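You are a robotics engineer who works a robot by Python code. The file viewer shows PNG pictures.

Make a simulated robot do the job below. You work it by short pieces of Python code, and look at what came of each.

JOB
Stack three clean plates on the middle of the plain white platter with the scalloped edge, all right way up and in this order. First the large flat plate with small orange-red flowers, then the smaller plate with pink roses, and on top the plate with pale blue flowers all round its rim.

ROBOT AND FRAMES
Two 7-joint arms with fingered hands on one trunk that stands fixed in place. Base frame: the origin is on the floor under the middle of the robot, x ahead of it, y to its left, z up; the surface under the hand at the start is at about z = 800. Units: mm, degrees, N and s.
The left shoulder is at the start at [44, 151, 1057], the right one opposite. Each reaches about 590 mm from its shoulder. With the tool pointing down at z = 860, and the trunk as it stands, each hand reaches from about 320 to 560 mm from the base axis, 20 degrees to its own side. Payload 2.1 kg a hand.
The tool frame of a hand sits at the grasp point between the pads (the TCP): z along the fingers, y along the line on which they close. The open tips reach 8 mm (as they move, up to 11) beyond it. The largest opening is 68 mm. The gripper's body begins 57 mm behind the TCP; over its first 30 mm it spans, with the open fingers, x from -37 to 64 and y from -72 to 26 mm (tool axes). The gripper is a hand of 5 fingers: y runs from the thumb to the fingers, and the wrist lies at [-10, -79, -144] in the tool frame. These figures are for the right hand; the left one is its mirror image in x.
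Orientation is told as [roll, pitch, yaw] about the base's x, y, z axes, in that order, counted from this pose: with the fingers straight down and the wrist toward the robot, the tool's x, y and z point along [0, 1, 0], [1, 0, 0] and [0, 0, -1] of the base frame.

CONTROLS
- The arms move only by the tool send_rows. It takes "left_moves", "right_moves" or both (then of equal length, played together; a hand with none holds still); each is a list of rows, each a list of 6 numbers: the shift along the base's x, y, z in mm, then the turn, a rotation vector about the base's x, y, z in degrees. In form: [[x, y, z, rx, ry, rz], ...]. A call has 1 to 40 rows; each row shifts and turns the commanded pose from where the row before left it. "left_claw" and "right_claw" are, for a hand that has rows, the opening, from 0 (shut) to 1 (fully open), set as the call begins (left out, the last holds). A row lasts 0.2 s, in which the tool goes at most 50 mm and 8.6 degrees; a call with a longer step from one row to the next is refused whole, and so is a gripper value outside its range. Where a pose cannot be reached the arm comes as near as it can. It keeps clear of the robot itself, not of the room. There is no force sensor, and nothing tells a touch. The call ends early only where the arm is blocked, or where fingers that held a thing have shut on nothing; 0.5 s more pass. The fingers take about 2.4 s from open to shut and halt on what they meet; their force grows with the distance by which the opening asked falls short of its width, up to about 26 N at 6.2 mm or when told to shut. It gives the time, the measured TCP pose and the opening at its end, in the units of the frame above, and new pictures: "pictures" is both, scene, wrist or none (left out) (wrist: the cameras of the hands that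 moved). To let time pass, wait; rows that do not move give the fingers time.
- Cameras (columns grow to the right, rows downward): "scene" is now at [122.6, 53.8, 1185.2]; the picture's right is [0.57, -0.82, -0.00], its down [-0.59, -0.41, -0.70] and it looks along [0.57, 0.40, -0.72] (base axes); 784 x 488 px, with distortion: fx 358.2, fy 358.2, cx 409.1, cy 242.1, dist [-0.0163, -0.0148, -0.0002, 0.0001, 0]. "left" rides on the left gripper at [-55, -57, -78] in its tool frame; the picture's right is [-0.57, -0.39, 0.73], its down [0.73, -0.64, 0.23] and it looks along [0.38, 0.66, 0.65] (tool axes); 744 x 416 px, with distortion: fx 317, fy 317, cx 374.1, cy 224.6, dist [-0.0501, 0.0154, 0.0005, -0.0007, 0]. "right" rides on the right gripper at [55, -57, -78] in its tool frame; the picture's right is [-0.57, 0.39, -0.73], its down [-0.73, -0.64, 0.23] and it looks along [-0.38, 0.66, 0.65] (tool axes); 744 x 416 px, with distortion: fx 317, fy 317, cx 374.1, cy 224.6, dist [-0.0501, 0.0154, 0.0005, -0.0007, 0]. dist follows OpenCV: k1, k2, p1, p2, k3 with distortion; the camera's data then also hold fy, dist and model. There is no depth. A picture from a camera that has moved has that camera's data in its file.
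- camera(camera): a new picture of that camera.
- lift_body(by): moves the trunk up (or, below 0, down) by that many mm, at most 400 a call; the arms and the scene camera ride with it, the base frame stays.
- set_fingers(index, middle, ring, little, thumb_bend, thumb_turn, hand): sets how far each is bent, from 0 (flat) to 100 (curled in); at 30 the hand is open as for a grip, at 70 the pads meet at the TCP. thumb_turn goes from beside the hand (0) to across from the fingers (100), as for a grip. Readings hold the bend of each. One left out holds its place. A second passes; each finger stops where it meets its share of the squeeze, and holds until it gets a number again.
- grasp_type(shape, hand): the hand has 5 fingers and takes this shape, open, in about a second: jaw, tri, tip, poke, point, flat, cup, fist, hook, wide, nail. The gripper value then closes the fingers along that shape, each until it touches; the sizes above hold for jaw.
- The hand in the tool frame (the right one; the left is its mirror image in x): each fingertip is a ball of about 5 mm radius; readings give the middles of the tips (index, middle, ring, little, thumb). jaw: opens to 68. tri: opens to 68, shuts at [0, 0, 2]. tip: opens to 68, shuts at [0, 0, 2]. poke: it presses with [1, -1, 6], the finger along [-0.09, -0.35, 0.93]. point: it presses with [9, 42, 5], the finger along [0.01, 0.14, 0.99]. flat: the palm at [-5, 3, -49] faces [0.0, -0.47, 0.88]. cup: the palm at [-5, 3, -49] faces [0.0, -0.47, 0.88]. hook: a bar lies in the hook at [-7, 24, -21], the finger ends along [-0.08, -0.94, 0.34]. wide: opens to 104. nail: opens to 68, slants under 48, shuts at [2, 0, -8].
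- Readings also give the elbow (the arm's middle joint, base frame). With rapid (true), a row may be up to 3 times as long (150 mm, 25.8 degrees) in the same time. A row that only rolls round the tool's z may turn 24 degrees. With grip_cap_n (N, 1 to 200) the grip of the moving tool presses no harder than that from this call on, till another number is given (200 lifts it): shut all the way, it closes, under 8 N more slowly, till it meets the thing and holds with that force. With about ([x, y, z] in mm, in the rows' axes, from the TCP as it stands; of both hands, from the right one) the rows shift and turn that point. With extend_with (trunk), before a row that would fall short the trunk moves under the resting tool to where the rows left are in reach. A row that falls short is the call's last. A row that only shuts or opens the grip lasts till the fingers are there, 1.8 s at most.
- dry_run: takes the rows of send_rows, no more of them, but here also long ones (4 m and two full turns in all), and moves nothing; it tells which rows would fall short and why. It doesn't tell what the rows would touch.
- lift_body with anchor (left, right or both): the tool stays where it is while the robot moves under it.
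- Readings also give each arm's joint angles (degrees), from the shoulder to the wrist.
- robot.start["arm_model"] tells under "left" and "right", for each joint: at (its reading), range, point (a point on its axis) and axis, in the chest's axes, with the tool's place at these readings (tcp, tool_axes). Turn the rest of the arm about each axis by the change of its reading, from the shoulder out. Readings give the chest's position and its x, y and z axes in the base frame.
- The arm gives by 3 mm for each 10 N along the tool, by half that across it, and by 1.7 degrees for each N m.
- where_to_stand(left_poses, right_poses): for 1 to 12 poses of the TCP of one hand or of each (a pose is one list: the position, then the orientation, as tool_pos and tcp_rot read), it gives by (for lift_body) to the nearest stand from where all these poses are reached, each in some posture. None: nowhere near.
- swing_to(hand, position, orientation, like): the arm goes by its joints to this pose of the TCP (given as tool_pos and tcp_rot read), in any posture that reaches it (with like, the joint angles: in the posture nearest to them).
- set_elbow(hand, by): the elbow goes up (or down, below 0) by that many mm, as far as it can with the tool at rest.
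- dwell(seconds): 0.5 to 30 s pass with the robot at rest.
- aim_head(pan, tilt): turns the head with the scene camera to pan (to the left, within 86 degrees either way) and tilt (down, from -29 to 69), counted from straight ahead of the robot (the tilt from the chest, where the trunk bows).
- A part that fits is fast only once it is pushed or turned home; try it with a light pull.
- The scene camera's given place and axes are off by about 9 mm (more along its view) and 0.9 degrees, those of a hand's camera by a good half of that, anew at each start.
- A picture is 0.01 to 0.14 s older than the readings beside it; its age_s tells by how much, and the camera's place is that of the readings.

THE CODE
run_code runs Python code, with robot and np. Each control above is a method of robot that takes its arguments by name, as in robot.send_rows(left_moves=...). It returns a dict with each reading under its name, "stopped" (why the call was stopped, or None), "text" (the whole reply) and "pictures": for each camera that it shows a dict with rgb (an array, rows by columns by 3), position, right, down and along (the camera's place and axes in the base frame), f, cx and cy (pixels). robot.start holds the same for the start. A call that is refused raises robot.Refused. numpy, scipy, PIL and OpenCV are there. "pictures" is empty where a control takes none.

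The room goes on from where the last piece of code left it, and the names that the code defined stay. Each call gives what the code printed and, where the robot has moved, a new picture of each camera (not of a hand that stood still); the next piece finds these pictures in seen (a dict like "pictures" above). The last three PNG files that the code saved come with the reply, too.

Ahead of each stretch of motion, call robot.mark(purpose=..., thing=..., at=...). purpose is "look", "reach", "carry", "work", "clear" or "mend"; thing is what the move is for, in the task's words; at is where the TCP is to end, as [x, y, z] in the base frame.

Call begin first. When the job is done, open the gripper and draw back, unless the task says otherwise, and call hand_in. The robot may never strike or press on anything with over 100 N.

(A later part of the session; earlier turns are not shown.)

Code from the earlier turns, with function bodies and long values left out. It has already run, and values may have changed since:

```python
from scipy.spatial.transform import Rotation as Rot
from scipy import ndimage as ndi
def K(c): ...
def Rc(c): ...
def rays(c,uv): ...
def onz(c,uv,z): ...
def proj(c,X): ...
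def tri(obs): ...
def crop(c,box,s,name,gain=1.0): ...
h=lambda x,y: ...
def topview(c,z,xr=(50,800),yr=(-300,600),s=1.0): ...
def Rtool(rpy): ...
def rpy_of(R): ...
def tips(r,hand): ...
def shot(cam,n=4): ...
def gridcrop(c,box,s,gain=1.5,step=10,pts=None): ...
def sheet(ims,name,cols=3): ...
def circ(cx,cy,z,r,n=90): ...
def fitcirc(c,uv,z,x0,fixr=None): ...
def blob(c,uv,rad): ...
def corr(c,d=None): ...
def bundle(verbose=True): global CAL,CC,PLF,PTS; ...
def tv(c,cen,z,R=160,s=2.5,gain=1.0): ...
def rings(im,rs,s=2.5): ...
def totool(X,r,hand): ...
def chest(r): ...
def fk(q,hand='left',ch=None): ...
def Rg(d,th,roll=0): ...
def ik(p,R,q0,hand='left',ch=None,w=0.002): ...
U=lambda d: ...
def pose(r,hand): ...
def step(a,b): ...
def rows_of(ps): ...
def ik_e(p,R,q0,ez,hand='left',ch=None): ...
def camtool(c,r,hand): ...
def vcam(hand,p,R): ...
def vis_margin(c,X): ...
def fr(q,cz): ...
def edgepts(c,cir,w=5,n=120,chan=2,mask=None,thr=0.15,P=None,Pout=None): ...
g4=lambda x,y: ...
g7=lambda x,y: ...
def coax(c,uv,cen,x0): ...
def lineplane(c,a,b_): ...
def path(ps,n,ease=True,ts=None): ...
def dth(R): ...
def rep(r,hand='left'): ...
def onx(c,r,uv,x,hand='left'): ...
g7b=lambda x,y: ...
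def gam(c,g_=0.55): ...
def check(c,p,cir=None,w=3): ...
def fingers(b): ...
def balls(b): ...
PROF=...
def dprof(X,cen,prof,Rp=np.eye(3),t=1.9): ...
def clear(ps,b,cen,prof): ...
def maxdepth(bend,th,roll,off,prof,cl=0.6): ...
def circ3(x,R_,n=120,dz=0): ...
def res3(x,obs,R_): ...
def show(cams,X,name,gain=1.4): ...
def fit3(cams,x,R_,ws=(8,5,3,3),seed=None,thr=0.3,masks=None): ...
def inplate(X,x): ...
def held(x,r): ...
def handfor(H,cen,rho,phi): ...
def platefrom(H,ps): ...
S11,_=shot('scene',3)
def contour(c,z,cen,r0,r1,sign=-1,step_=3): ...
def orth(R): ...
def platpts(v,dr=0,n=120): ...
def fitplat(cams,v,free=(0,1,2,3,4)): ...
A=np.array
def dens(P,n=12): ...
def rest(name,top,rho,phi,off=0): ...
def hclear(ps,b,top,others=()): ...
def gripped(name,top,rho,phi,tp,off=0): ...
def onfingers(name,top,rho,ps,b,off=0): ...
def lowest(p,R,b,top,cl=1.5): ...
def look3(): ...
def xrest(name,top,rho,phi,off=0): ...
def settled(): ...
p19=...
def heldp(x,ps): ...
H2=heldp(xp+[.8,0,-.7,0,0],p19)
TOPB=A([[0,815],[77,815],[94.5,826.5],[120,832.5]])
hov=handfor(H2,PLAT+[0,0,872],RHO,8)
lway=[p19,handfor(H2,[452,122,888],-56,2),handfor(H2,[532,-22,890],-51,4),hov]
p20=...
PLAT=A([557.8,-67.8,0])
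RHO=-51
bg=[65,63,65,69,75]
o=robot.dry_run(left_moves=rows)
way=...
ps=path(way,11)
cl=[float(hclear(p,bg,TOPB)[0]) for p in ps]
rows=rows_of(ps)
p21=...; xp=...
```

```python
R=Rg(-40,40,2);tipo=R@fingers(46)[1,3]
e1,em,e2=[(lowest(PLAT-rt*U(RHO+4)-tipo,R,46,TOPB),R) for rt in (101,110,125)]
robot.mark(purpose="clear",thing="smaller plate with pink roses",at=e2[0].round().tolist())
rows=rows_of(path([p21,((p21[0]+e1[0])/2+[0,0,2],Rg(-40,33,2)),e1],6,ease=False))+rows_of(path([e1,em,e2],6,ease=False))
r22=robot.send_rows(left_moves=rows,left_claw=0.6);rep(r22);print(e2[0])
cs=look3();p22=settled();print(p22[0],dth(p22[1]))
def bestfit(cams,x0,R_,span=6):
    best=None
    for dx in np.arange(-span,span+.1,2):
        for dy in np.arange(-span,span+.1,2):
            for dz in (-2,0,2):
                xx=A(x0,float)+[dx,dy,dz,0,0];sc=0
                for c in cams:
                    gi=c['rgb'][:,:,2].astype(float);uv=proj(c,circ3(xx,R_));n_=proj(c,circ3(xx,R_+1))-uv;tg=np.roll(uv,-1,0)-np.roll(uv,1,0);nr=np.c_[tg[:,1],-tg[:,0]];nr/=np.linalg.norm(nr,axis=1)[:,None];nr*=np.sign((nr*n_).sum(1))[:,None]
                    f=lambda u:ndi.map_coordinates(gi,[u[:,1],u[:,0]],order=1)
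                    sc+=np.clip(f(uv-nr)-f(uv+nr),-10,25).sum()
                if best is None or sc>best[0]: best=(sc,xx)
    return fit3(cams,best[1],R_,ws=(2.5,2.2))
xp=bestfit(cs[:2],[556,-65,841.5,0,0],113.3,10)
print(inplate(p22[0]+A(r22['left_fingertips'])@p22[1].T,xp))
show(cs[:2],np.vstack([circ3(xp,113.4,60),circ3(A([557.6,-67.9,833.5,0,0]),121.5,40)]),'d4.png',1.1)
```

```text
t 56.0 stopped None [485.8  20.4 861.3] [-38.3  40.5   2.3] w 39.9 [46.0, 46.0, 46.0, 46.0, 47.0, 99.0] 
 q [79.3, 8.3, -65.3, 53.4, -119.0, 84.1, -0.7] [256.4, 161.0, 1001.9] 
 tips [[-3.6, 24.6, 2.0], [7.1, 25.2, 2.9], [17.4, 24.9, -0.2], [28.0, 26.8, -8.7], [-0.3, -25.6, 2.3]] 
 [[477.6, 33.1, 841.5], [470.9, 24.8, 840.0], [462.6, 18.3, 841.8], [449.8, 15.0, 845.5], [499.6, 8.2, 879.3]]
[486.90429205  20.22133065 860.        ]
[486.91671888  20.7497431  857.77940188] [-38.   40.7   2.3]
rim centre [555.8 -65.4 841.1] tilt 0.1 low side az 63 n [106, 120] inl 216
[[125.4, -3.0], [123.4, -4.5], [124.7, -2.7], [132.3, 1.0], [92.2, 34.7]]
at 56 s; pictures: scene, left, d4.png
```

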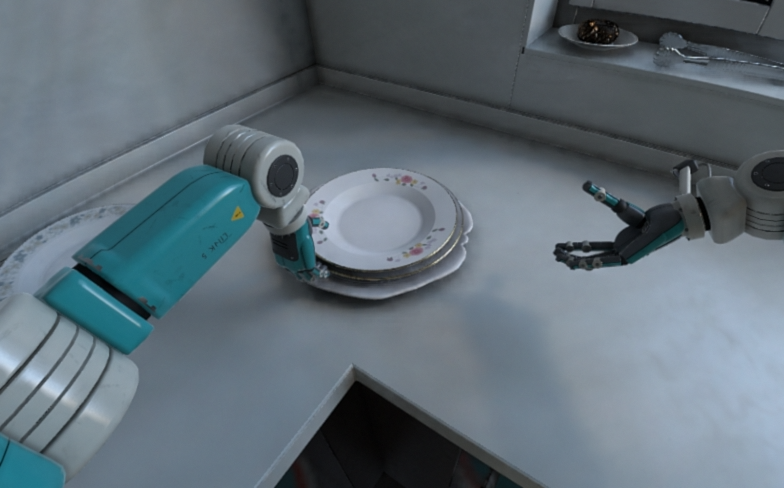

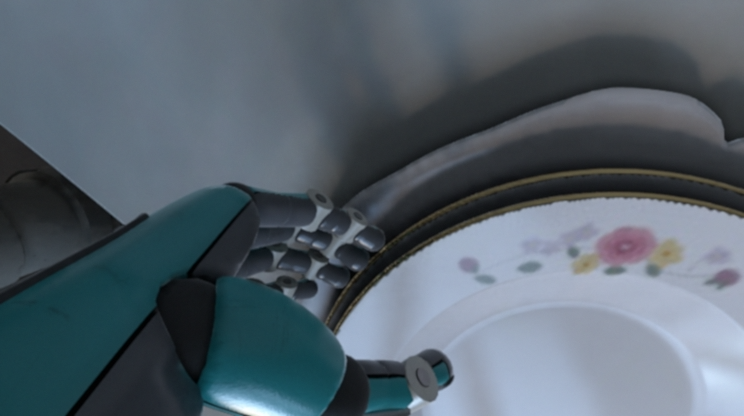

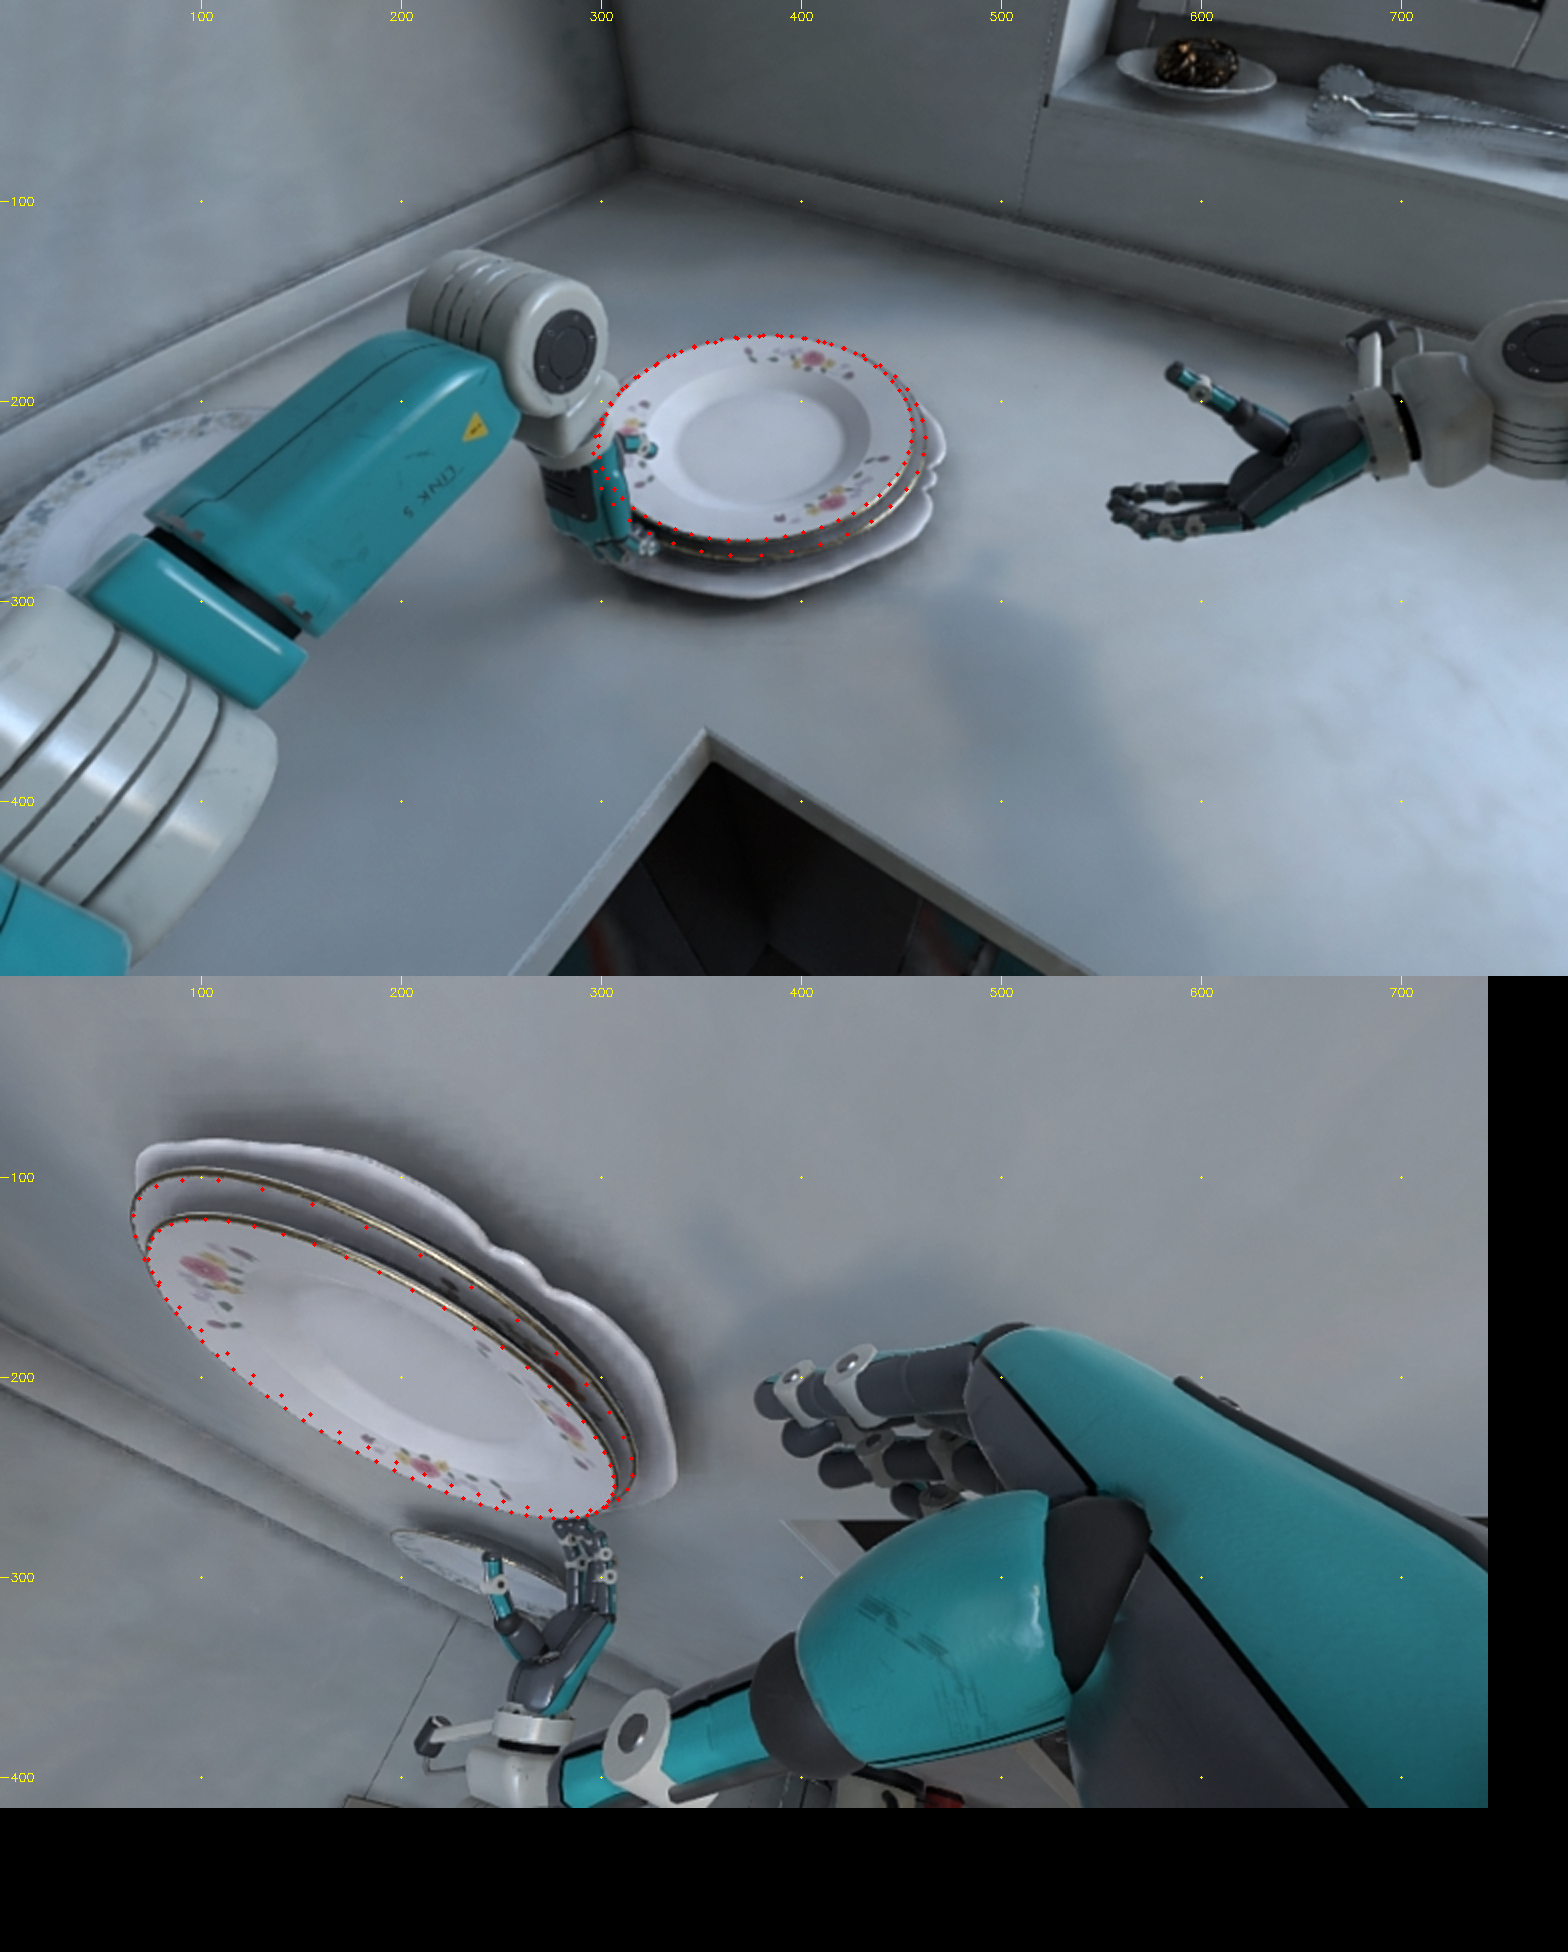

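```python
BLUE=A([577,354.7,800.]);STK=A([555.8,-65.4,0])
for D in (-5,5,15):
    g=(BLUE-85*U(D-14)+[0,0,24.8],Rg(D,26,4));pre=(g[0]-42*U(D)+[0,0,6],g[1])
    way=[p22,(p22[0]+[-15,25,18],Rg(-37,38,2)),(A([448,200,878.]),Rg((D-38)/2,32,3)),(g[0]-48*U(D)+[0,-25,32],Rg(D-2,27,4)),pre]
    ps=path(way,14)
    ex=[g,(g[0]-4*U(D)+[0,0,9],Rg(D,12,1)),(g[0]-10*U(D)+[0,0,37],Rg(D,-8,1))]
    ex+=path([ex[-1],handfor(H2,[565,310,890],D-18,2),handfor(H2,[556,0,900],-45,4),handfor(H2,STK+[0,0,882],-50,9)],16)[1:]
    print(D,min(float(min(clear(p,50,BLUE,PROF['blue'])[0])) for p in ps),[float(hclear(p,48,TOPB)[0]) for p in ps[:4]],robot.dry_run(left_moves=rows_of(ps+ex))['text'].split('\n')[0][:150])
    q=A(r22['left_joint angles']);print([np.round(ik_e(*p,q,980)[0]).tolist() for p in (pre,g,ex[2],ex[9])])
```

```text
-5 15.1 [0.7, 14.5, 32.1, 49.7] left hand would fall short: row 15 (row 15: the arm is stretched; short by 7.0 mm and 0.0 degrees; another posture of the arm reaches the last pose; w
[[56.0, 54.0, -40.0, 54.0, -113.0, 62.0, -17.0], [75.0, 35.0, -47.0, 14.0, -112.0, 54.0, -36.0], [54.0, 60.0, -57.0, 55.0, -62.0, 19.0, -48.0], [51.0, 61.0, -52.0, 92.0, -124.0, 30.0, 8.0]]
5 16.6 [0.7, 13.7, 30.9, 47.1] every row is in reach
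[[55.0, 57.0, -47.0, 68.0, -120.0, 62.0, 9.0], [65.0, 37.0, -33.0, 35.0, -133.0, 61.0, -10.0], [51.0, 62.0, -58.0, 71.0, -139.0, 17.0, 37.0], [53.0, 60.0, -55.0, 98.0, -142.0, 36.0, 29.0]]
15 17.8 [0.7, 12.9, 29.5, 44.7] every row is in reach
[[58.0, 55.0, -53.0, 74.0, -128.0, 66.0, 30.0], [66.0, 40.0, -49.0, 45.0, -130.0, 62.0, 14.0], [44.0, 57.0, -48.0, 79.0, -164.0, 34.0, 59.0], [56.0, 59.0, -60.0, 101.0, -154.0, 43.0, 45.0]]
at 56 s; pictures: scene
```

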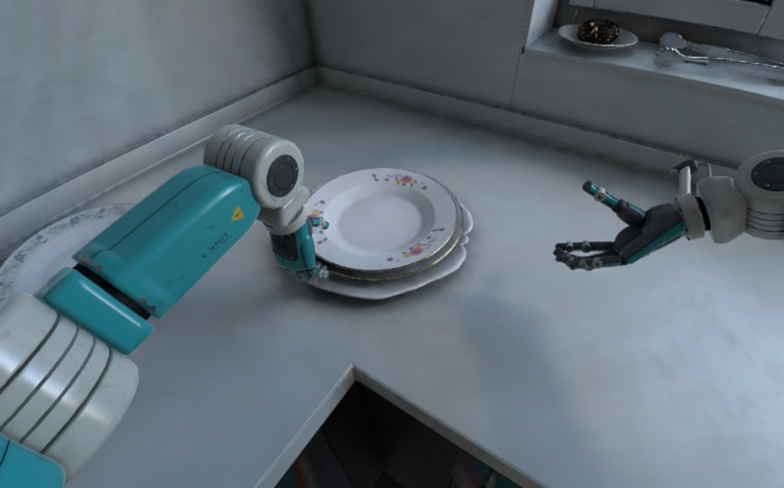

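```python
D=8
g=(BLUE-85*U(D-16)+[0,0,24.8],Rg(D,26,4));pre=(g[0]-43*U(D)+[0,0,7],g[1])
way=[p22,(p22[0]+[-15,25,18],Rg(-37,38,2)),(A([448,200,872.]),Rg((D-38)/2,32,3)),(g[0]-48*U(D)+[0,-25,28],Rg(D-2,27,4)),pre]
rows=rows_of(path(way,14));o=robot.dry_run(left_moves=rows);print(o['text'][:80])
if o['text'].startswith('every'):
    robot.mark(purpose="reach",thing="plate with pale blue flowers",at=g[0].round().tolist())
    r23=robot.send_rows(left_moves=rows,left_claw=0.3);rep(r23);print(pre[0])
    cs=look3();p23=settled();print(p23[0],dth(p23[1]))
    xb=fit3([cs[0],cs[2]],[577,354.7,826.7,0,0],112.5,ws=(6,4,3));check(cs[0],'blue');check(cs[2],'blue',w=7)
    xp=bestfit(cs[:2],[556,-65,841.5,0,0],113.3,4);v=fitplat(cs[:2],[555,-62.8,820.6,1.008,0],(0,1))
    show([cs[2]],np.vstack([circ(577,354.7,826.7,112.5),circ(577,354.7,819.7,82.5),circ(577,354.7,807,62.5)]),'d5.png')
```

```text
every row is in reach
left fingertips at the last pose, as now bent (base frame)
t 59.9 stopped None [447.6 361.7 837. ] [ 9.5 25.9  3.6] w 19.9 [59.0, 58.0, 58.0, 58.0, 59.0, 100.0] 
 q [56.3, 60.4, -51.1, 73.4, -119.6, 61.9, 16.8] [147.8, 330.6, 990.4] 
 tips [[-3.8, 14.5, 2.3], [6.7, 14.6, 2.2], [18.0, 14.5, -0.2], [28.4, 16.0, -8.8], [0.7, -15.7, 2.2]] 
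 [[442.7, 365.7, 823.2], [444.0, 355.3, 822.5], [443.5, 343.8, 823.0], [436.6, 332.2, 824.7], [456.6, 361.4, 850.1]]
[450.2456872  360.54527024 831.8       ]
[450.71258789 361.0144315  835.96202831] [ 9.7 25.9  3.5]
rim centre [540.  334.7 860.4] tilt 8.7 low side az 10 n [25, 1] inl 16
blue [576.9 355.5 111.4] 26 2.19
blue [577.9 355.  111.5] 1 0.0
rim centre [555.8 -65.2 842. ] tilt 0.2 low side az 93 n [108, 120] inl 189
platter [553.77 -62.02 820.6    1.01   0.  ] [94, 69] 127
at 60 s; pictures: scene, left, d5.png
```

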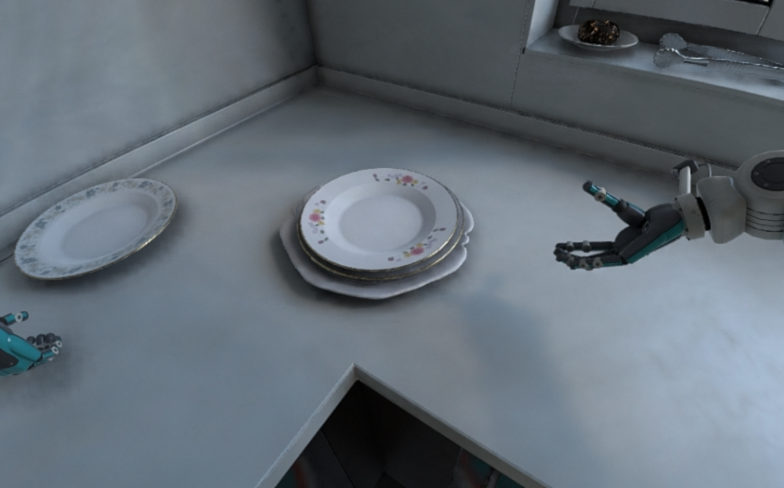

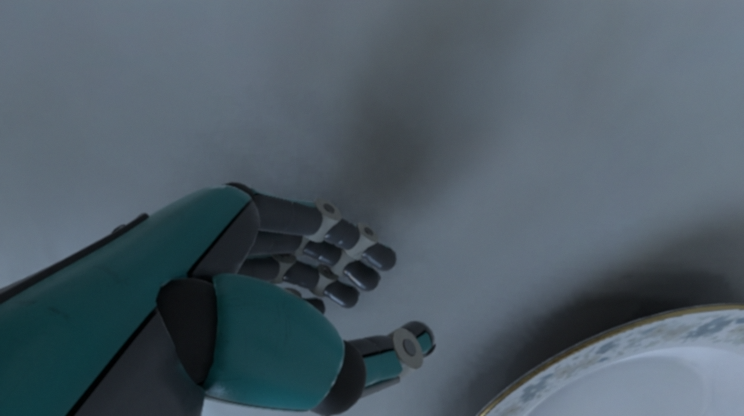

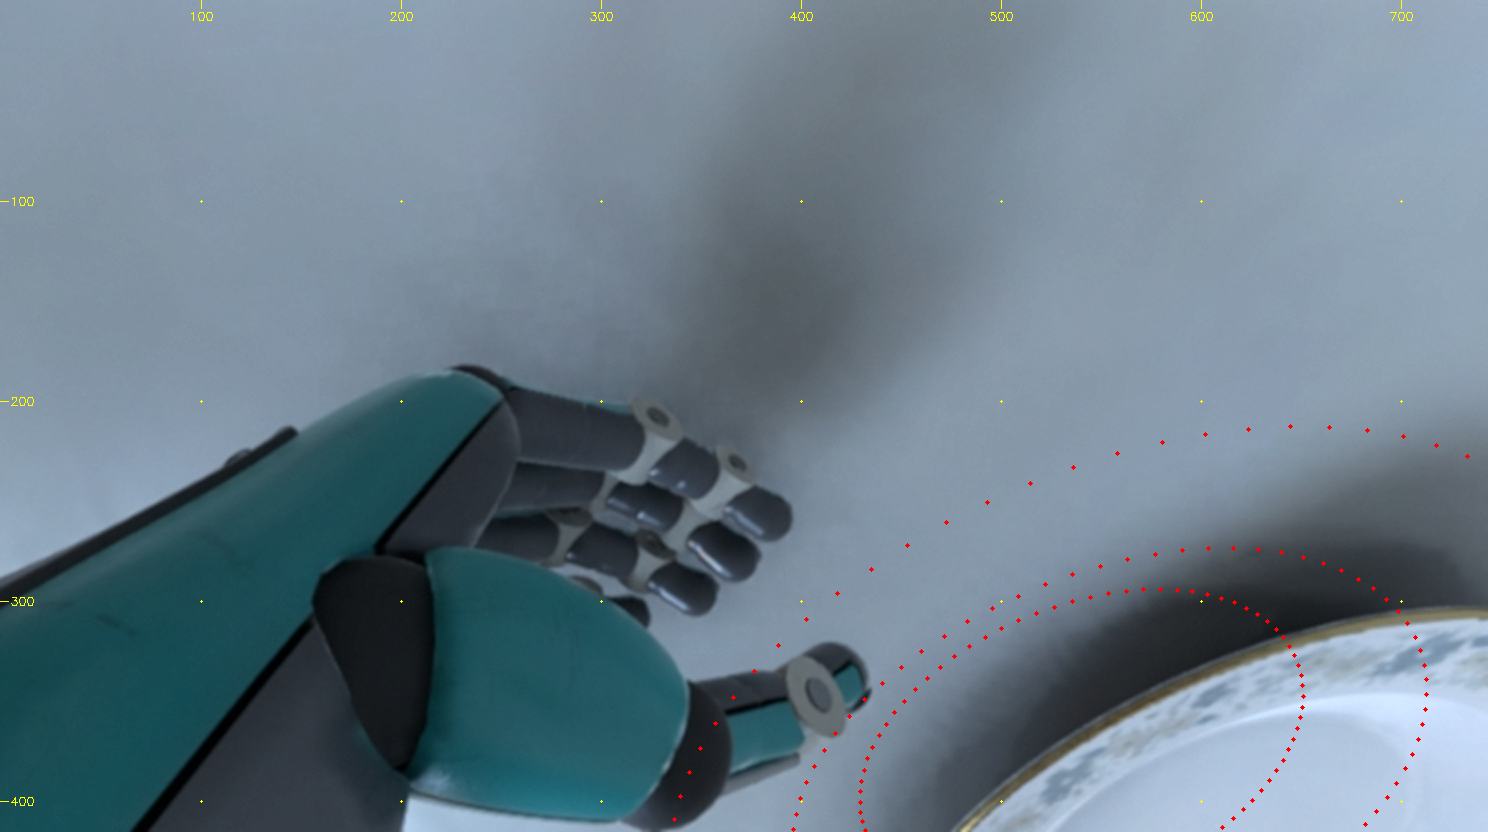

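```python
print(r23['text'])
sd=[(14,255),(60,205),(125,179),(170,190),(176,203),(140,246),(90,270),(40,279)]
print(np.round(onz(cs[0],sd,826.7)))
x0,_=fitcirc(cs[0],A(sd,float),826.7,[640,360,112]);print(x0)
xb0=check(cs[0],'blue',(x0[0],x0[1],826.7,112.3),4)
xb=fit3([cs[0],cs[2]],[xb0[0],xb0[1],826.7,0,0],112.5,ws=(6,4,3));check(cs[2],'blue',(xb0[0],xb0[1],826.7,112.5),w=7)
c2=look3();check(c2[0],'blue',(xb0[0],xb0[1],826.7,112.3),4)
print('spoon',np.round(onz(CC['S3'],[h(912,284),h(975,287),h(1040,300)],805)))
show(c2,np.vstack([circ3(xb,112.5,60),onz(CC['S3'],[h(912,284),h(975,287),h(1040,300)],805)]),'d6.png')
```

```text
time: 59.9
left_tool_pos: [447.6, 361.7, 837.0]
left_tcp_rot: [-8.1, 63.8, -179.5]
left_gripper_width: 19.9
left_shape: jaw
left_bend: [59.0, 58.0, 58.0, 58.0, 59.0, 100.0]
left_fingertips: [[-3.8, 14.5, 2.3], [6.7, 14.6, 2.2], [18.0, 14.5, -0.2], [28.4, 16.0, -8.8], [0.7, -15.7, 2.2]]
left_joint angles: [56.3, 60.4, -51.1, 73.4, -119.6, 61.9, 16.8]
left_elbow: [147.8, 330.6, 990.4]
right_tool_pos: [396.0, -258.6, 924.4]
right_tcp_rot: [-105.1, 75.5, 130.0]
right_gripper_width: 67.9
right_shape: jaw
right_bend: [30.0, 30.0, 30.0, 30.0, 30.0, 97.0]
right_fingertips: [[4.0, 38.3, 2.3], [-6.6, 38.9, 3.2], [-17.6, 38.7, 0.5], [-27.8, 37.3, -13.0], [-0.2, -38.9, 1.0]]
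right_joint angles: [46.9, 72.2, -41.0, 76.2, -46.9, 68.8, -62.6]
right_elbow: [111.6, -352.8, 1007.8]
left joints allow a turn about the tool's z of: [60.0, -360.0]
trunk travel left (down, up): [-298.0, 606.0]
chest position: [29.3, -1.4, 1060.9]
chest axes: [[0.9937, 0.0, -0.1123], [0.0, 1.0, 0.0002], [0.1123, -0.0002, 0.9937]]
head pan, tilt: [-12.1, 45.0]
[[597. 457. 827.]
 [707. 438. 827.]
 [759. 351. 827.]
 [705. 263. 827.]
 [665. 245. 827.]
 [574. 273. 827.]
 [540. 328. 827.]
 [539. 393. 827.]]
[647.40094607 357.56969942 111.63396039]
blue [648.1 357.4 111.8] 120 0.29
rim centre [649.1 357.7 826.5] tilt 0.4 low side az 31 n [112, 21] inl 128
blue [645.6 360.9 107.6] 20 0.04
blue [648.1 357.4 111.8] 120 0.32
spoon [[537. 599. 805.]
 [586. 559. 805.]
 [623. 505. 805.]]
at 60 s; pictures: none, as the robot has not moved
```

```python
sheet([gridcrop(c2[0],(0,130,260,300),6,1.6,50),gridcrop(S11,(0,130,260,300),6,1.6,50)],'d7.png',1)
print('backsplash foot',np.round(onz(CC['S'],[h(700,268),h(1000,240),h(400,312)],800)[:,:2].sum(1)))
BLUE=A([649.3,357.7,800.])
for D in (8,14,20,26):
    g=(BLUE-85*U(D-16)+[0,0,24.8],Rg(D,26,4));pre=(g[0]-43*U(D)+[0,0,5],g[1])
    ex=[p23,pre,g,(g[0]-4*U(D)+[0,0,9],Rg(D,12,1)),(g[0]-10*U(D)+[0,0,37],Rg(D,-8,1))]
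    w=g[0]+g[1]@A([10,-79,-144.])
    print(D,round(np.linalg.norm(w-[44,149,1059])),robot.dry_run(left_moves=rows_of(ex))['text'].split('\n')[0])
    print('   ',robot.where_to_stand(left_poses=[np.r_[p[0],rpy_of(p[1])].round(1).tolist() for p in ex[1:]])['text'])
```

```text
backsplash foot [1192. 1186. 1158.]
8 480 left hand would fall short: row 1, 2, 3, 4 (row 1: the arm is stretched; short by 11.0 mm and 0.0 degrees; the last pose is in reach with the trunk moved by -100.0 mm; with extend_with the robot looks for a place from which the rows are in reach)
    by: None
14 476 left hand would fall short: row 1, 2, 3, 4 (row 1: the arm is stretched; short by 6.0 mm and 0.0 degrees; another posture of the arm reaches the last pose; with extend_with the robot looks for a place from which the rows are in reach)
    by: None
20 475 left hand would fall short: row 1, 2, 3, 4 (row 1: the arm is stretched; short by 4.0 mm and 0.0 degrees; another posture of the arm reaches the last pose; with extend_with the robot looks for a place from which the rows are in reach)
    by: None
26 476 left hand would fall short: row 1, 2, 3, 4 (row 1: the arm is stretched; short by 8.0 mm and 2.0 degrees; another posture of the arm reaches the last pose; with extend_with the robot looks for a place from which the rows are in reach)
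    by: None
at 60 s; pictures: scene
```

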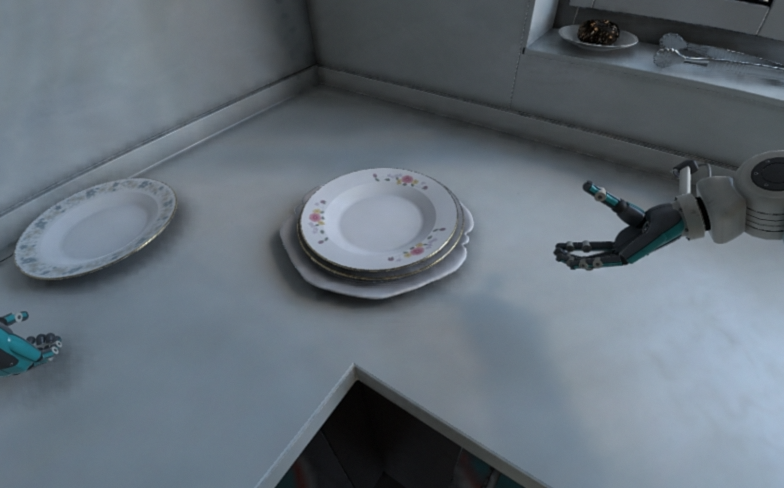

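View /workdir/runs/start0/d7.png

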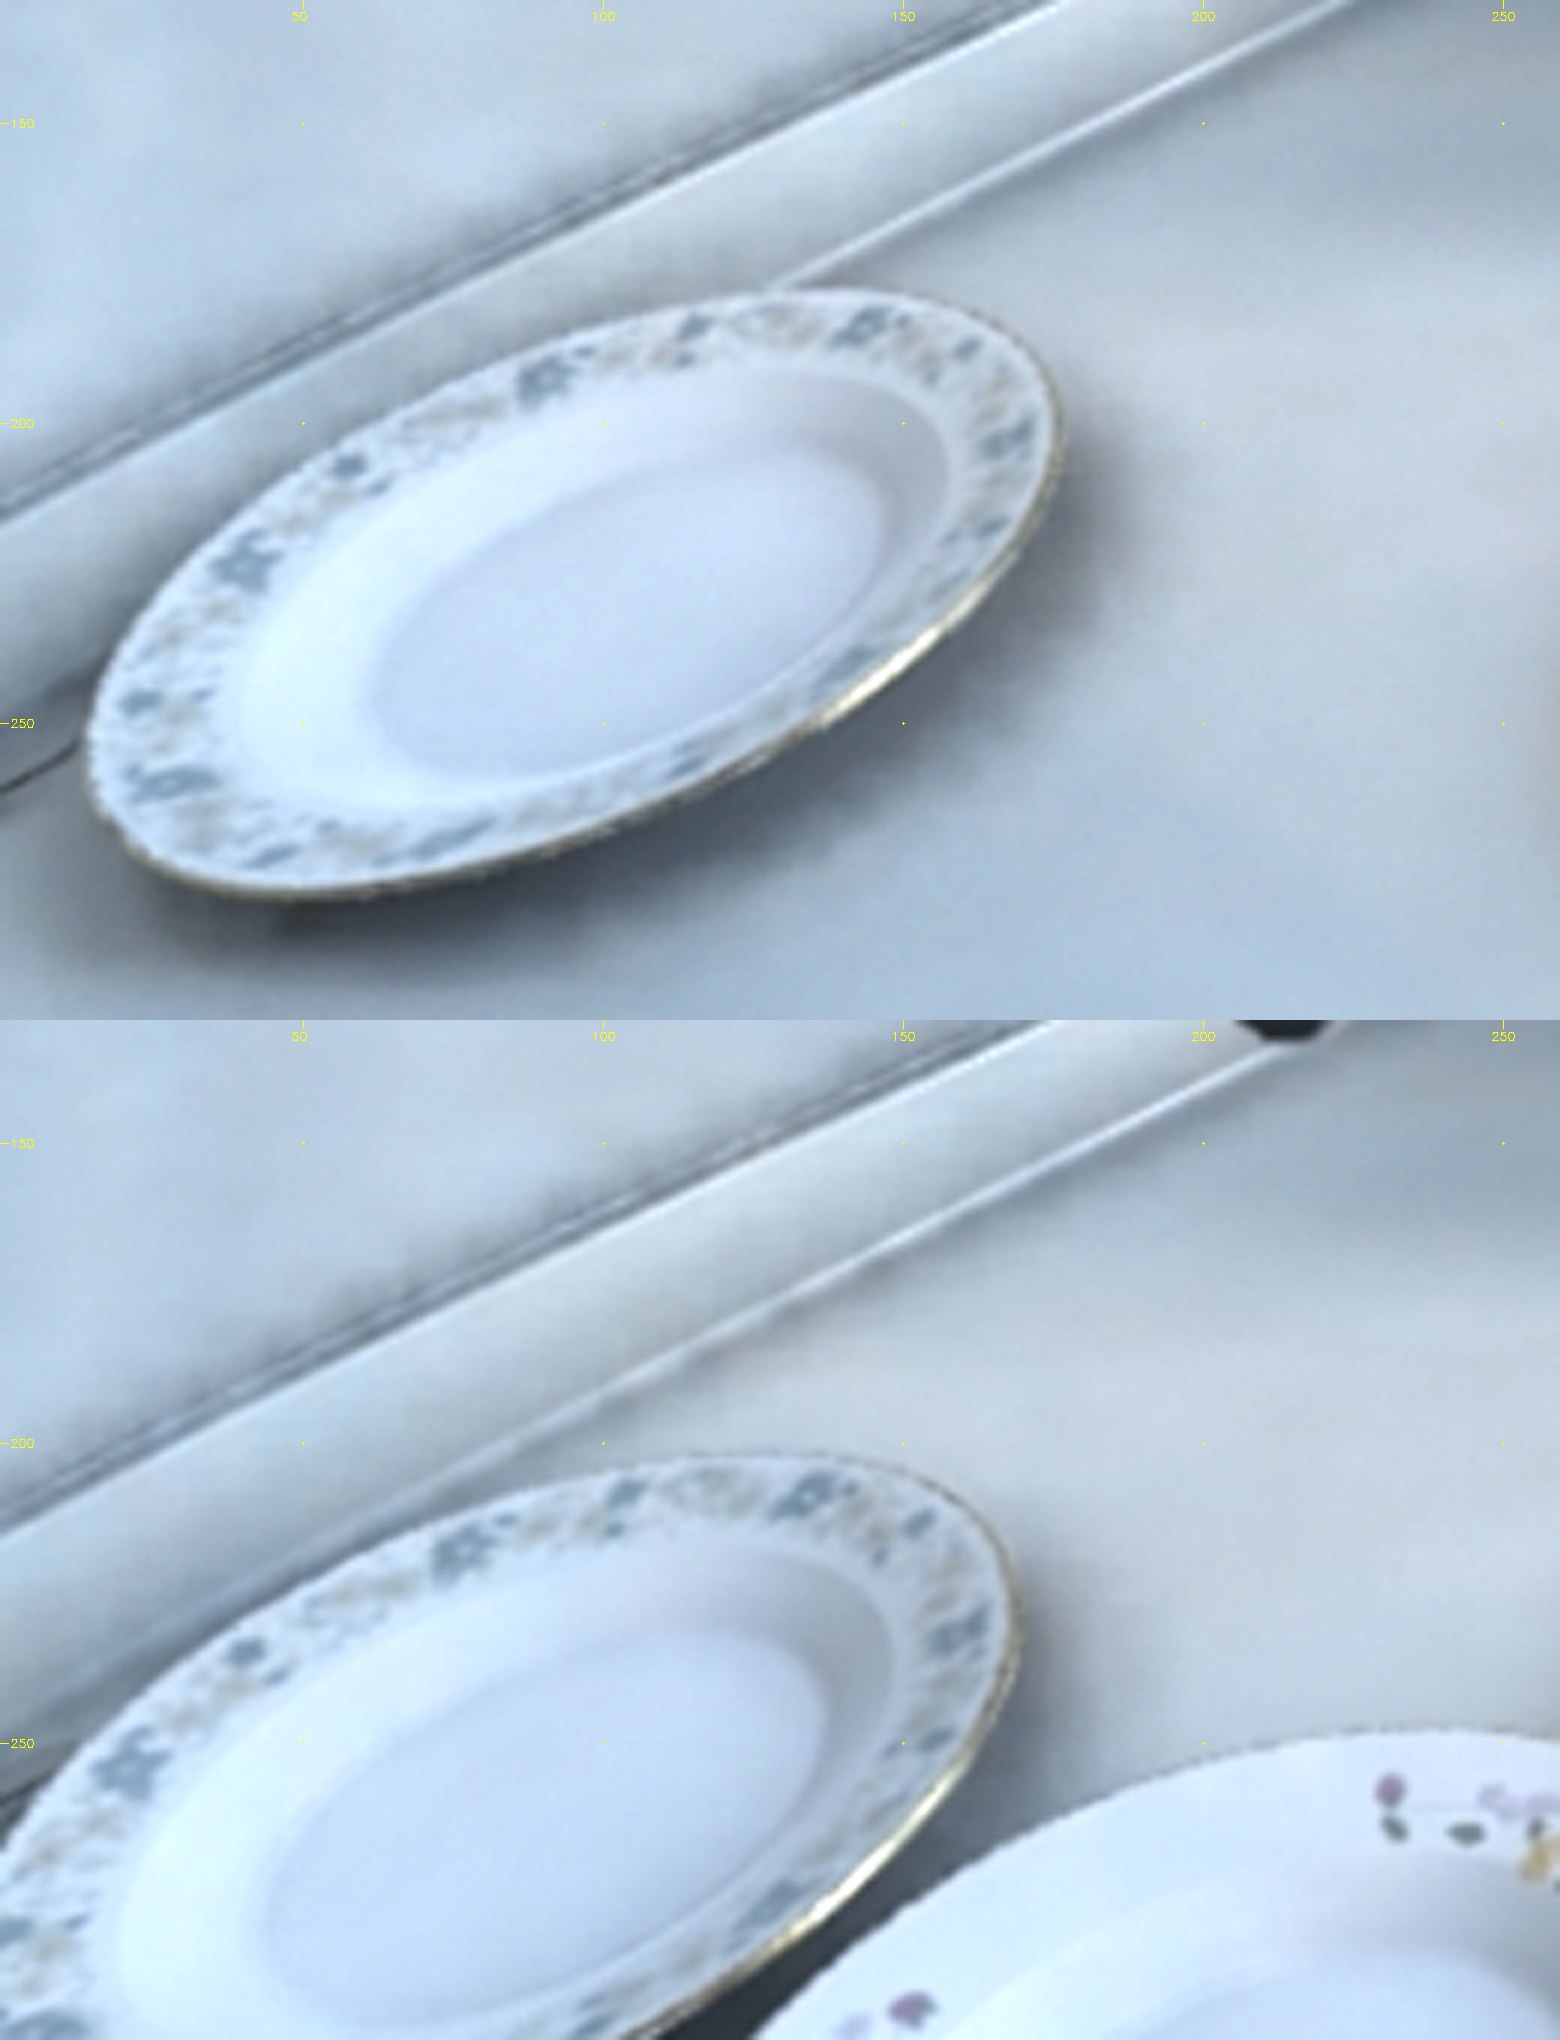

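```python
SH=A([44.5,149,1059.5]);cand=[]
for bend in (36,40,44,48):
    for th in range(0,16,2):
        for roll in (-4,0,4):
            m=maxdepth(bend,th,roll,14,PROF['blue']);rt=max(m[0]+1,m[0]+87.5-m[2][1]);D=20
            g=(BLUE-rt*U(D-14)+[0,0,m[1]-800],Rg(D,th,roll));w=g[0]+g[1]@A([10,-79,-144.])
            cand.append((round(float(m[2][:3].mean()+rt-m[0]),1),round(float(np.linalg.norm(w-SH))),bend,th,roll,round(float(rt),1),float(m[1]),m[3]))
for c_ in sorted([c_ for c_ in cand if c_[1]<=440])[:22]: print(c_)
for th,rt,z in ((8,92,837.7),(4,92,841),(12,90,834),(2,95,843)):
    D=20;g=(BLUE-rt*U(D-14)+[0,0,z-800],Rg(D,th,0));pre=(g[0]-43*U(D)+[0,0,5],g[1])
    print(th,round(np.linalg.norm(g[0]+g[1]@A([10,-79,-144.])-SH)),robot.dry_run(left_moves=rows_of([p23,pre,g]))['text'].split('\n')[0],robot.where_to_stand(left_poses=[np.r_[g[0],rpy_of(g[1])].round(1).tolist()])['text'])
```

```text
(88.8, 439, 44, 8, 0, 89.3, 837.7, 0)
(90.1, 435, 44, 6, 0, 91.5, 838.6, 1)
(90.8, 438, 44, 8, 4, 91.0, 838.1, 0)
(91.0, 431, 40, 4, 0, 93.0, 840.9, 0)
(91.4, 440, 48, 10, 0, 91.5, 835.4, 2)
(91.7, 436, 44, 8, -4, 92.5, 837.1, 3)
(91.8, 440, 44, 10, 4, 91.0, 837.5, 0)
(91.9, 434, 44, 6, 4, 93.0, 839.1, 0)
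(92.0, 428, 40, 2, 0, 95.0, 841.8, 0)
(92.1, 433, 40, 6, 0, 93.0, 840.4, 0)
(92.2, 439, 44, 10, -4, 92.0, 836.5, 3)
(92.2, 440, 48, 10, 4, 92.0, 835.8, 0)
(92.7, 430, 40, 4, -4, 95.0, 840.3, 3)
(92.7, 432, 44, 6, -4, 94.5, 838.1, 2)
(93.1, 427, 40, 2, -4, 96.5, 841.2, 3)
(93.1, 435, 40, 8, 0, 93.0, 840.0, 0)
(93.4, 424, 36, 0, -4, 97.5, 843.4, 3)
(93.7, 431, 40, 6, -4, 95.0, 839.8, 3)
(93.9, 424, 40, 0, 0, 98.0, 842.6, 0)
(93.9, 429, 40, 4, 4, 95.5, 841.3, 0)
(94.1, 428, 44, 4, 0, 96.5, 839.6, 1)
(94.2, 437, 40, 10, 0, 93.0, 839.5, 0)
8 437 left hand would fall short: row 2 (row 2: the arm is stretched; short by 9.0 mm and 0.0 degrees; the last pose is in reach with the trunk moved by -50.0 mm; with extend_with the robot looks for a place from which the rows are in reach) by: -200.0
4 432 left hand would fall short: row 2 (row 2: the arm is stretched; short by 5.0 mm and 0.0 degrees; the last pose is in reach with the trunk moved by -150.0 mm; with extend_with the robot looks for a place from which the rows are in reach) by: -200.0
12 444 left hand would fall short: row 2 (row 2: the arm is stretched; short by 16.0 mm and 0.0 degrees; the last pose is in reach with the trunk moved by -50.0 mm; with extend_with the robot looks for a place from which the rows are in reach) by: None
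2 427 every row is in reach by: -200.0
at 60 s; pictures: scene
```

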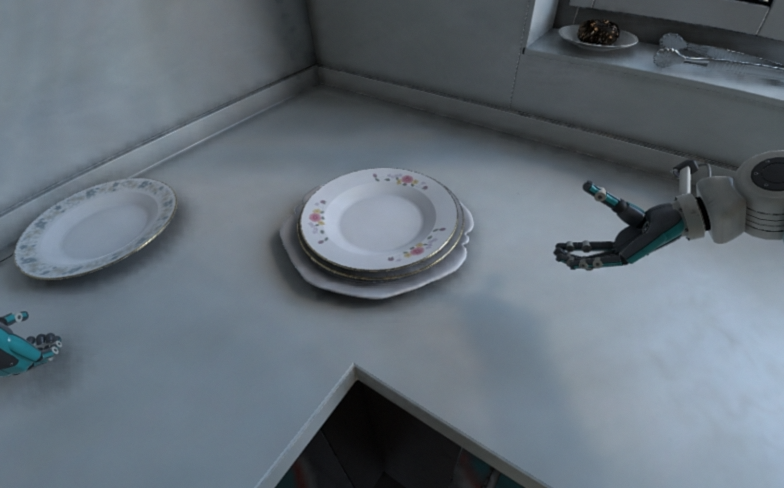

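```python
for th,rt,z in ((8,89,837.7),(8,83,837.7),(14,87,833),(17,86,831),(20,86,829),(23,85,827),(26,85,825)):
    D=18;g=(BLUE-rt*U(D-14)+[0,0,z-800],Rg(D,th,0));pre=(g[0]-60*U(D)+[0,0,5],g[1])
    print(th,rt,round(np.linalg.norm(g[0]+g[1]@A([10,-79,-144.])-SH)),robot.dry_run(left_moves=rows_of([p23,pre,g]))['text'].split('\n')[0][:190])
```

```text
8 89 440 left hand would fall short: row 2 (row 2: the arm is stretched; short by 12.0 mm and 0.0 degrees; the last pose is in reach with the trunk moved by -50.0 mm; with extend_with the robot looks
8 83 446 left hand would fall short: row 2 (row 2: the arm is stretched; short by 18.0 mm and 0.0 degrees; the last pose is in reach with the trunk moved by -100.0 mm; with extend_with the robot look
14 87 450 left hand would fall short: row 2 (row 2: the arm is stretched; short by 24.0 mm and 0.0 degrees; the last pose is in reach with the trunk moved by -100.0 mm; with extend_with the robot look
17 86 456 left hand would fall short: row 2 (row 2: the arm is stretched; short by 29.0 mm and 0.0 degrees; the last pose is in reach with the trunk moved by -150.0 mm; with extend_with the robot look
20 86 461 left hand would fall short: row 2 (row 2: the arm is stretched; short by 36.0 mm and 0.0 degrees; no clear posture reaches the last pose from here; with extend_with the robot looks for a pla
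23 85 468 left hand would fall short: row 2 (row 2: the arm is stretched; short by 42.0 mm and 0.0 degrees; no clear posture reaches the last pose from here; with extend_with the robot looks for a pla
26 85 474 left hand would fall short: row 2 (row 2: the arm is stretched; short by 48.0 mm and 0.0 degrees; no clear posture reaches the last pose from here; with extend_with the robot looks for a pla
at 60 s; pictures: scene
```

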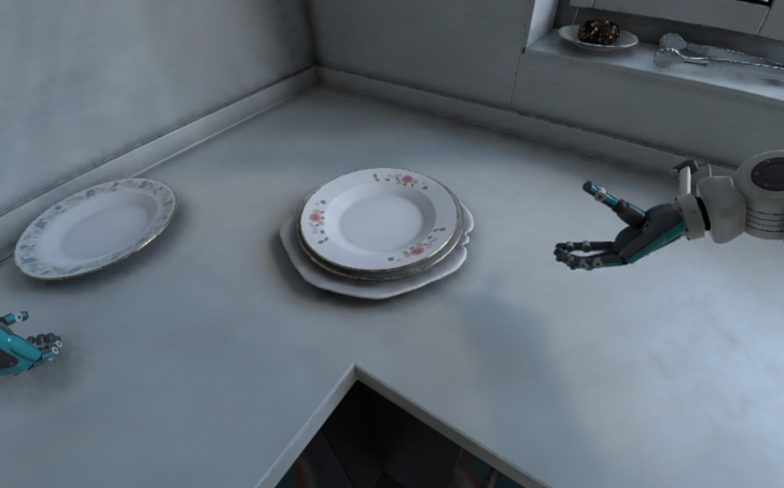

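```python
D=17;g=(BLUE-89.5*U(D-15)+[0,0,37.7],Rg(D,8,0))
robot.mark(purpose="mend",thing="plate with pale blue flowers",at=g[0].round().tolist())
r24=robot.lift_body(by=-65,anchor='both');print(r24['text'])
cs=look3();p24=settled();print(p24[0],dth(p24[1]))
xb=fit3([cs[0],cs[2]],[649,357.7,826.7,0,0],112.4,ws=(6,4,3));check(cs[0],'blue',(649,357.7,826.7,112.3))
for D in (12,17,22):
    g=(BLUE-89.5*U(D-15)+[0,0,37.7],Rg(D,8,0));pre=(g[0]-42*U(D)+[0,0,5],g[1])
    ex=[p24,pre,g,(g[0]+7*U(D)+[0,0,-2],Rg(D,6,1)),(g[0]-8*U(D)+[0,0,22],Rg(D-3,-8,1))]
    print(D,robot.dry_run(left_moves=rows_of(ex))['text'].split('\n')[0][:190])
```

```text
time: 61.5
left_tool_pos: [448.4, 361.7, 839.1]
left_tcp_rot: [-8.1, 63.8, -179.5]
left_gripper_width: 19.9
left_shape: jaw
left_bend: [59.0, 58.0, 58.0, 58.0, 59.0, 100.0]
left_fingertips: [[-3.8, 14.5, 2.3], [6.7, 14.6, 2.2], [18.0, 14.5, -0.2], [28.4, 16.0, -8.8], [0.7, -15.7, 2.2]]
left_joint angles: [65.9, 66.0, -48.4, 82.1, -115.9, 74.2, 17.8]
left_elbow: [150.4, 345.5, 946.9]
right_tool_pos: [395.1, -259.1, 923.4]
right_tcp_rot: [-105.1, 75.8, 130.0]
right_gripper_width: 67.9
right_shape: jaw
right_bend: [30.0, 30.0, 30.0, 30.0, 30.0, 97.0]
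right_fingertips: [[4.0, 38.3, 2.3], [-6.6, 38.9, 3.2], [-17.6, 38.7, 0.5], [-27.8, 37.3, -13.0], [-0.2, -38.9, 1.0]]
right_joint angles: [57.5, 77.4, -38.2, 82.4, -47.4, 74.3, -50.8]
right_elbow: [114.0, -360.7, 965.4]
trunk travel left (down, up): [-233.0, 671.0]
chest position: [39.1, 0.1, 992.7]
chest axes: [[0.9885, 0.0, -0.151], [0.0, 1.0, 0.0002], [0.151, -0.0002, 0.9885]]
head pan, tilt: [-12.1, 45.0]
[448.61669987 362.75718842 836.85102489] [ 9.7 25.8  3.5]
rim centre [652.6 360.5 823.8] tilt 0.2 low side az 176 n [87, 22] inl 100
blue [648.1 357.  111.5] 79 0.28
12 every row is in reach
17 every row is in reach
22 every row is in reach
at 62 s; pictures: scene
```

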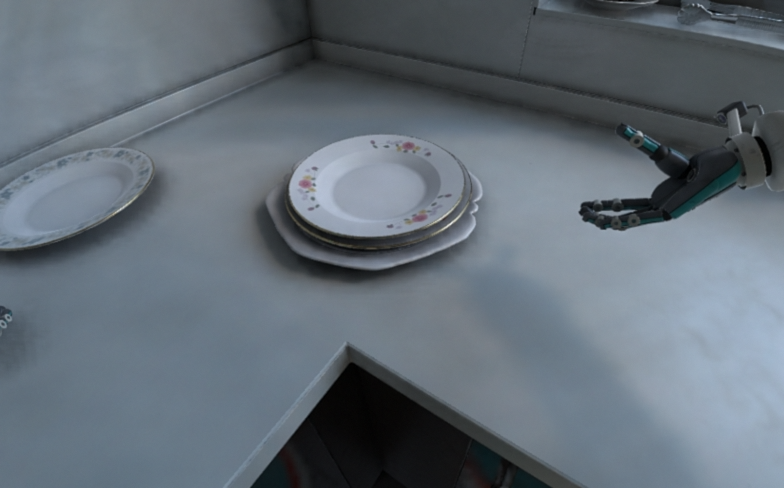

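```python
D=15;g=(BLUE-89.5*U(D-15)+[0,0,37.7],Rg(D,8,0));pre=(g[0]-42*U(D)+[0,0,6],g[1])
robot.mark(purpose="reach",thing="plate with pale blue flowers",at=g[0].round().tolist())
r25=robot.send_rows(left_moves=rows_of(path([p24,((p24[0]+pre[0])/2+[0,0,5],Rg(12,17,2)),pre],7)),left_claw=0.65);rep(r25);print(pre[0])
cs=look3();p25=settled();print(p25[0],dth(p25[1]))
xb=fit3([cs[0],cs[2],c2[0]],[649,357.7,826,0,0],112.4,ws=(7,4,3));check(cs[0],'blue',(649,357.7,826.7,112.3))
show([cs[2]],np.vstack([circ3(xb,112.4),circ3(xb,82.5,60,-7),circ3(xb,62.5,60,-19.6)]),'d8.png')
```

```text
t 63.2 stopped None [519.2 344.6 844.4] [14.9  8.1  0.3] w 43.4 [45.0, 44.0, 45.0, 46.0, 44.0, 100.0] 
 q [67.2, 52.3, -48.8, 70.3, -133.5, 57.0, 29.3] [188.3, 312.7, 930.1] 
 tips [[-4.1, 26.4, 2.2], [6.8, 26.6, 2.0], [18.1, 27.3, 1.4], [27.5, 26.0, -7.8], [0.6, -26.7, 1.7]] 
 [[516.6, 348.3, 818.0], [519.2, 337.7, 817.7], [521.4, 326.6, 817.1], [515.2, 315.2, 819.6], [524.7, 345.3, 870.6]]
[519.2311153  346.82960011 843.7       ]
[521.2049293  345.18051665 842.79429239] [15.2  8.   0.2]
rim centre [648.  357.1 827.7] tilt 0.4 low side az -41 n [79, 77, 114] inl 212
blue [647.9 356.7 111.4] 77 0.31
at 63 s; pictures: scene, left, d8.png
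```

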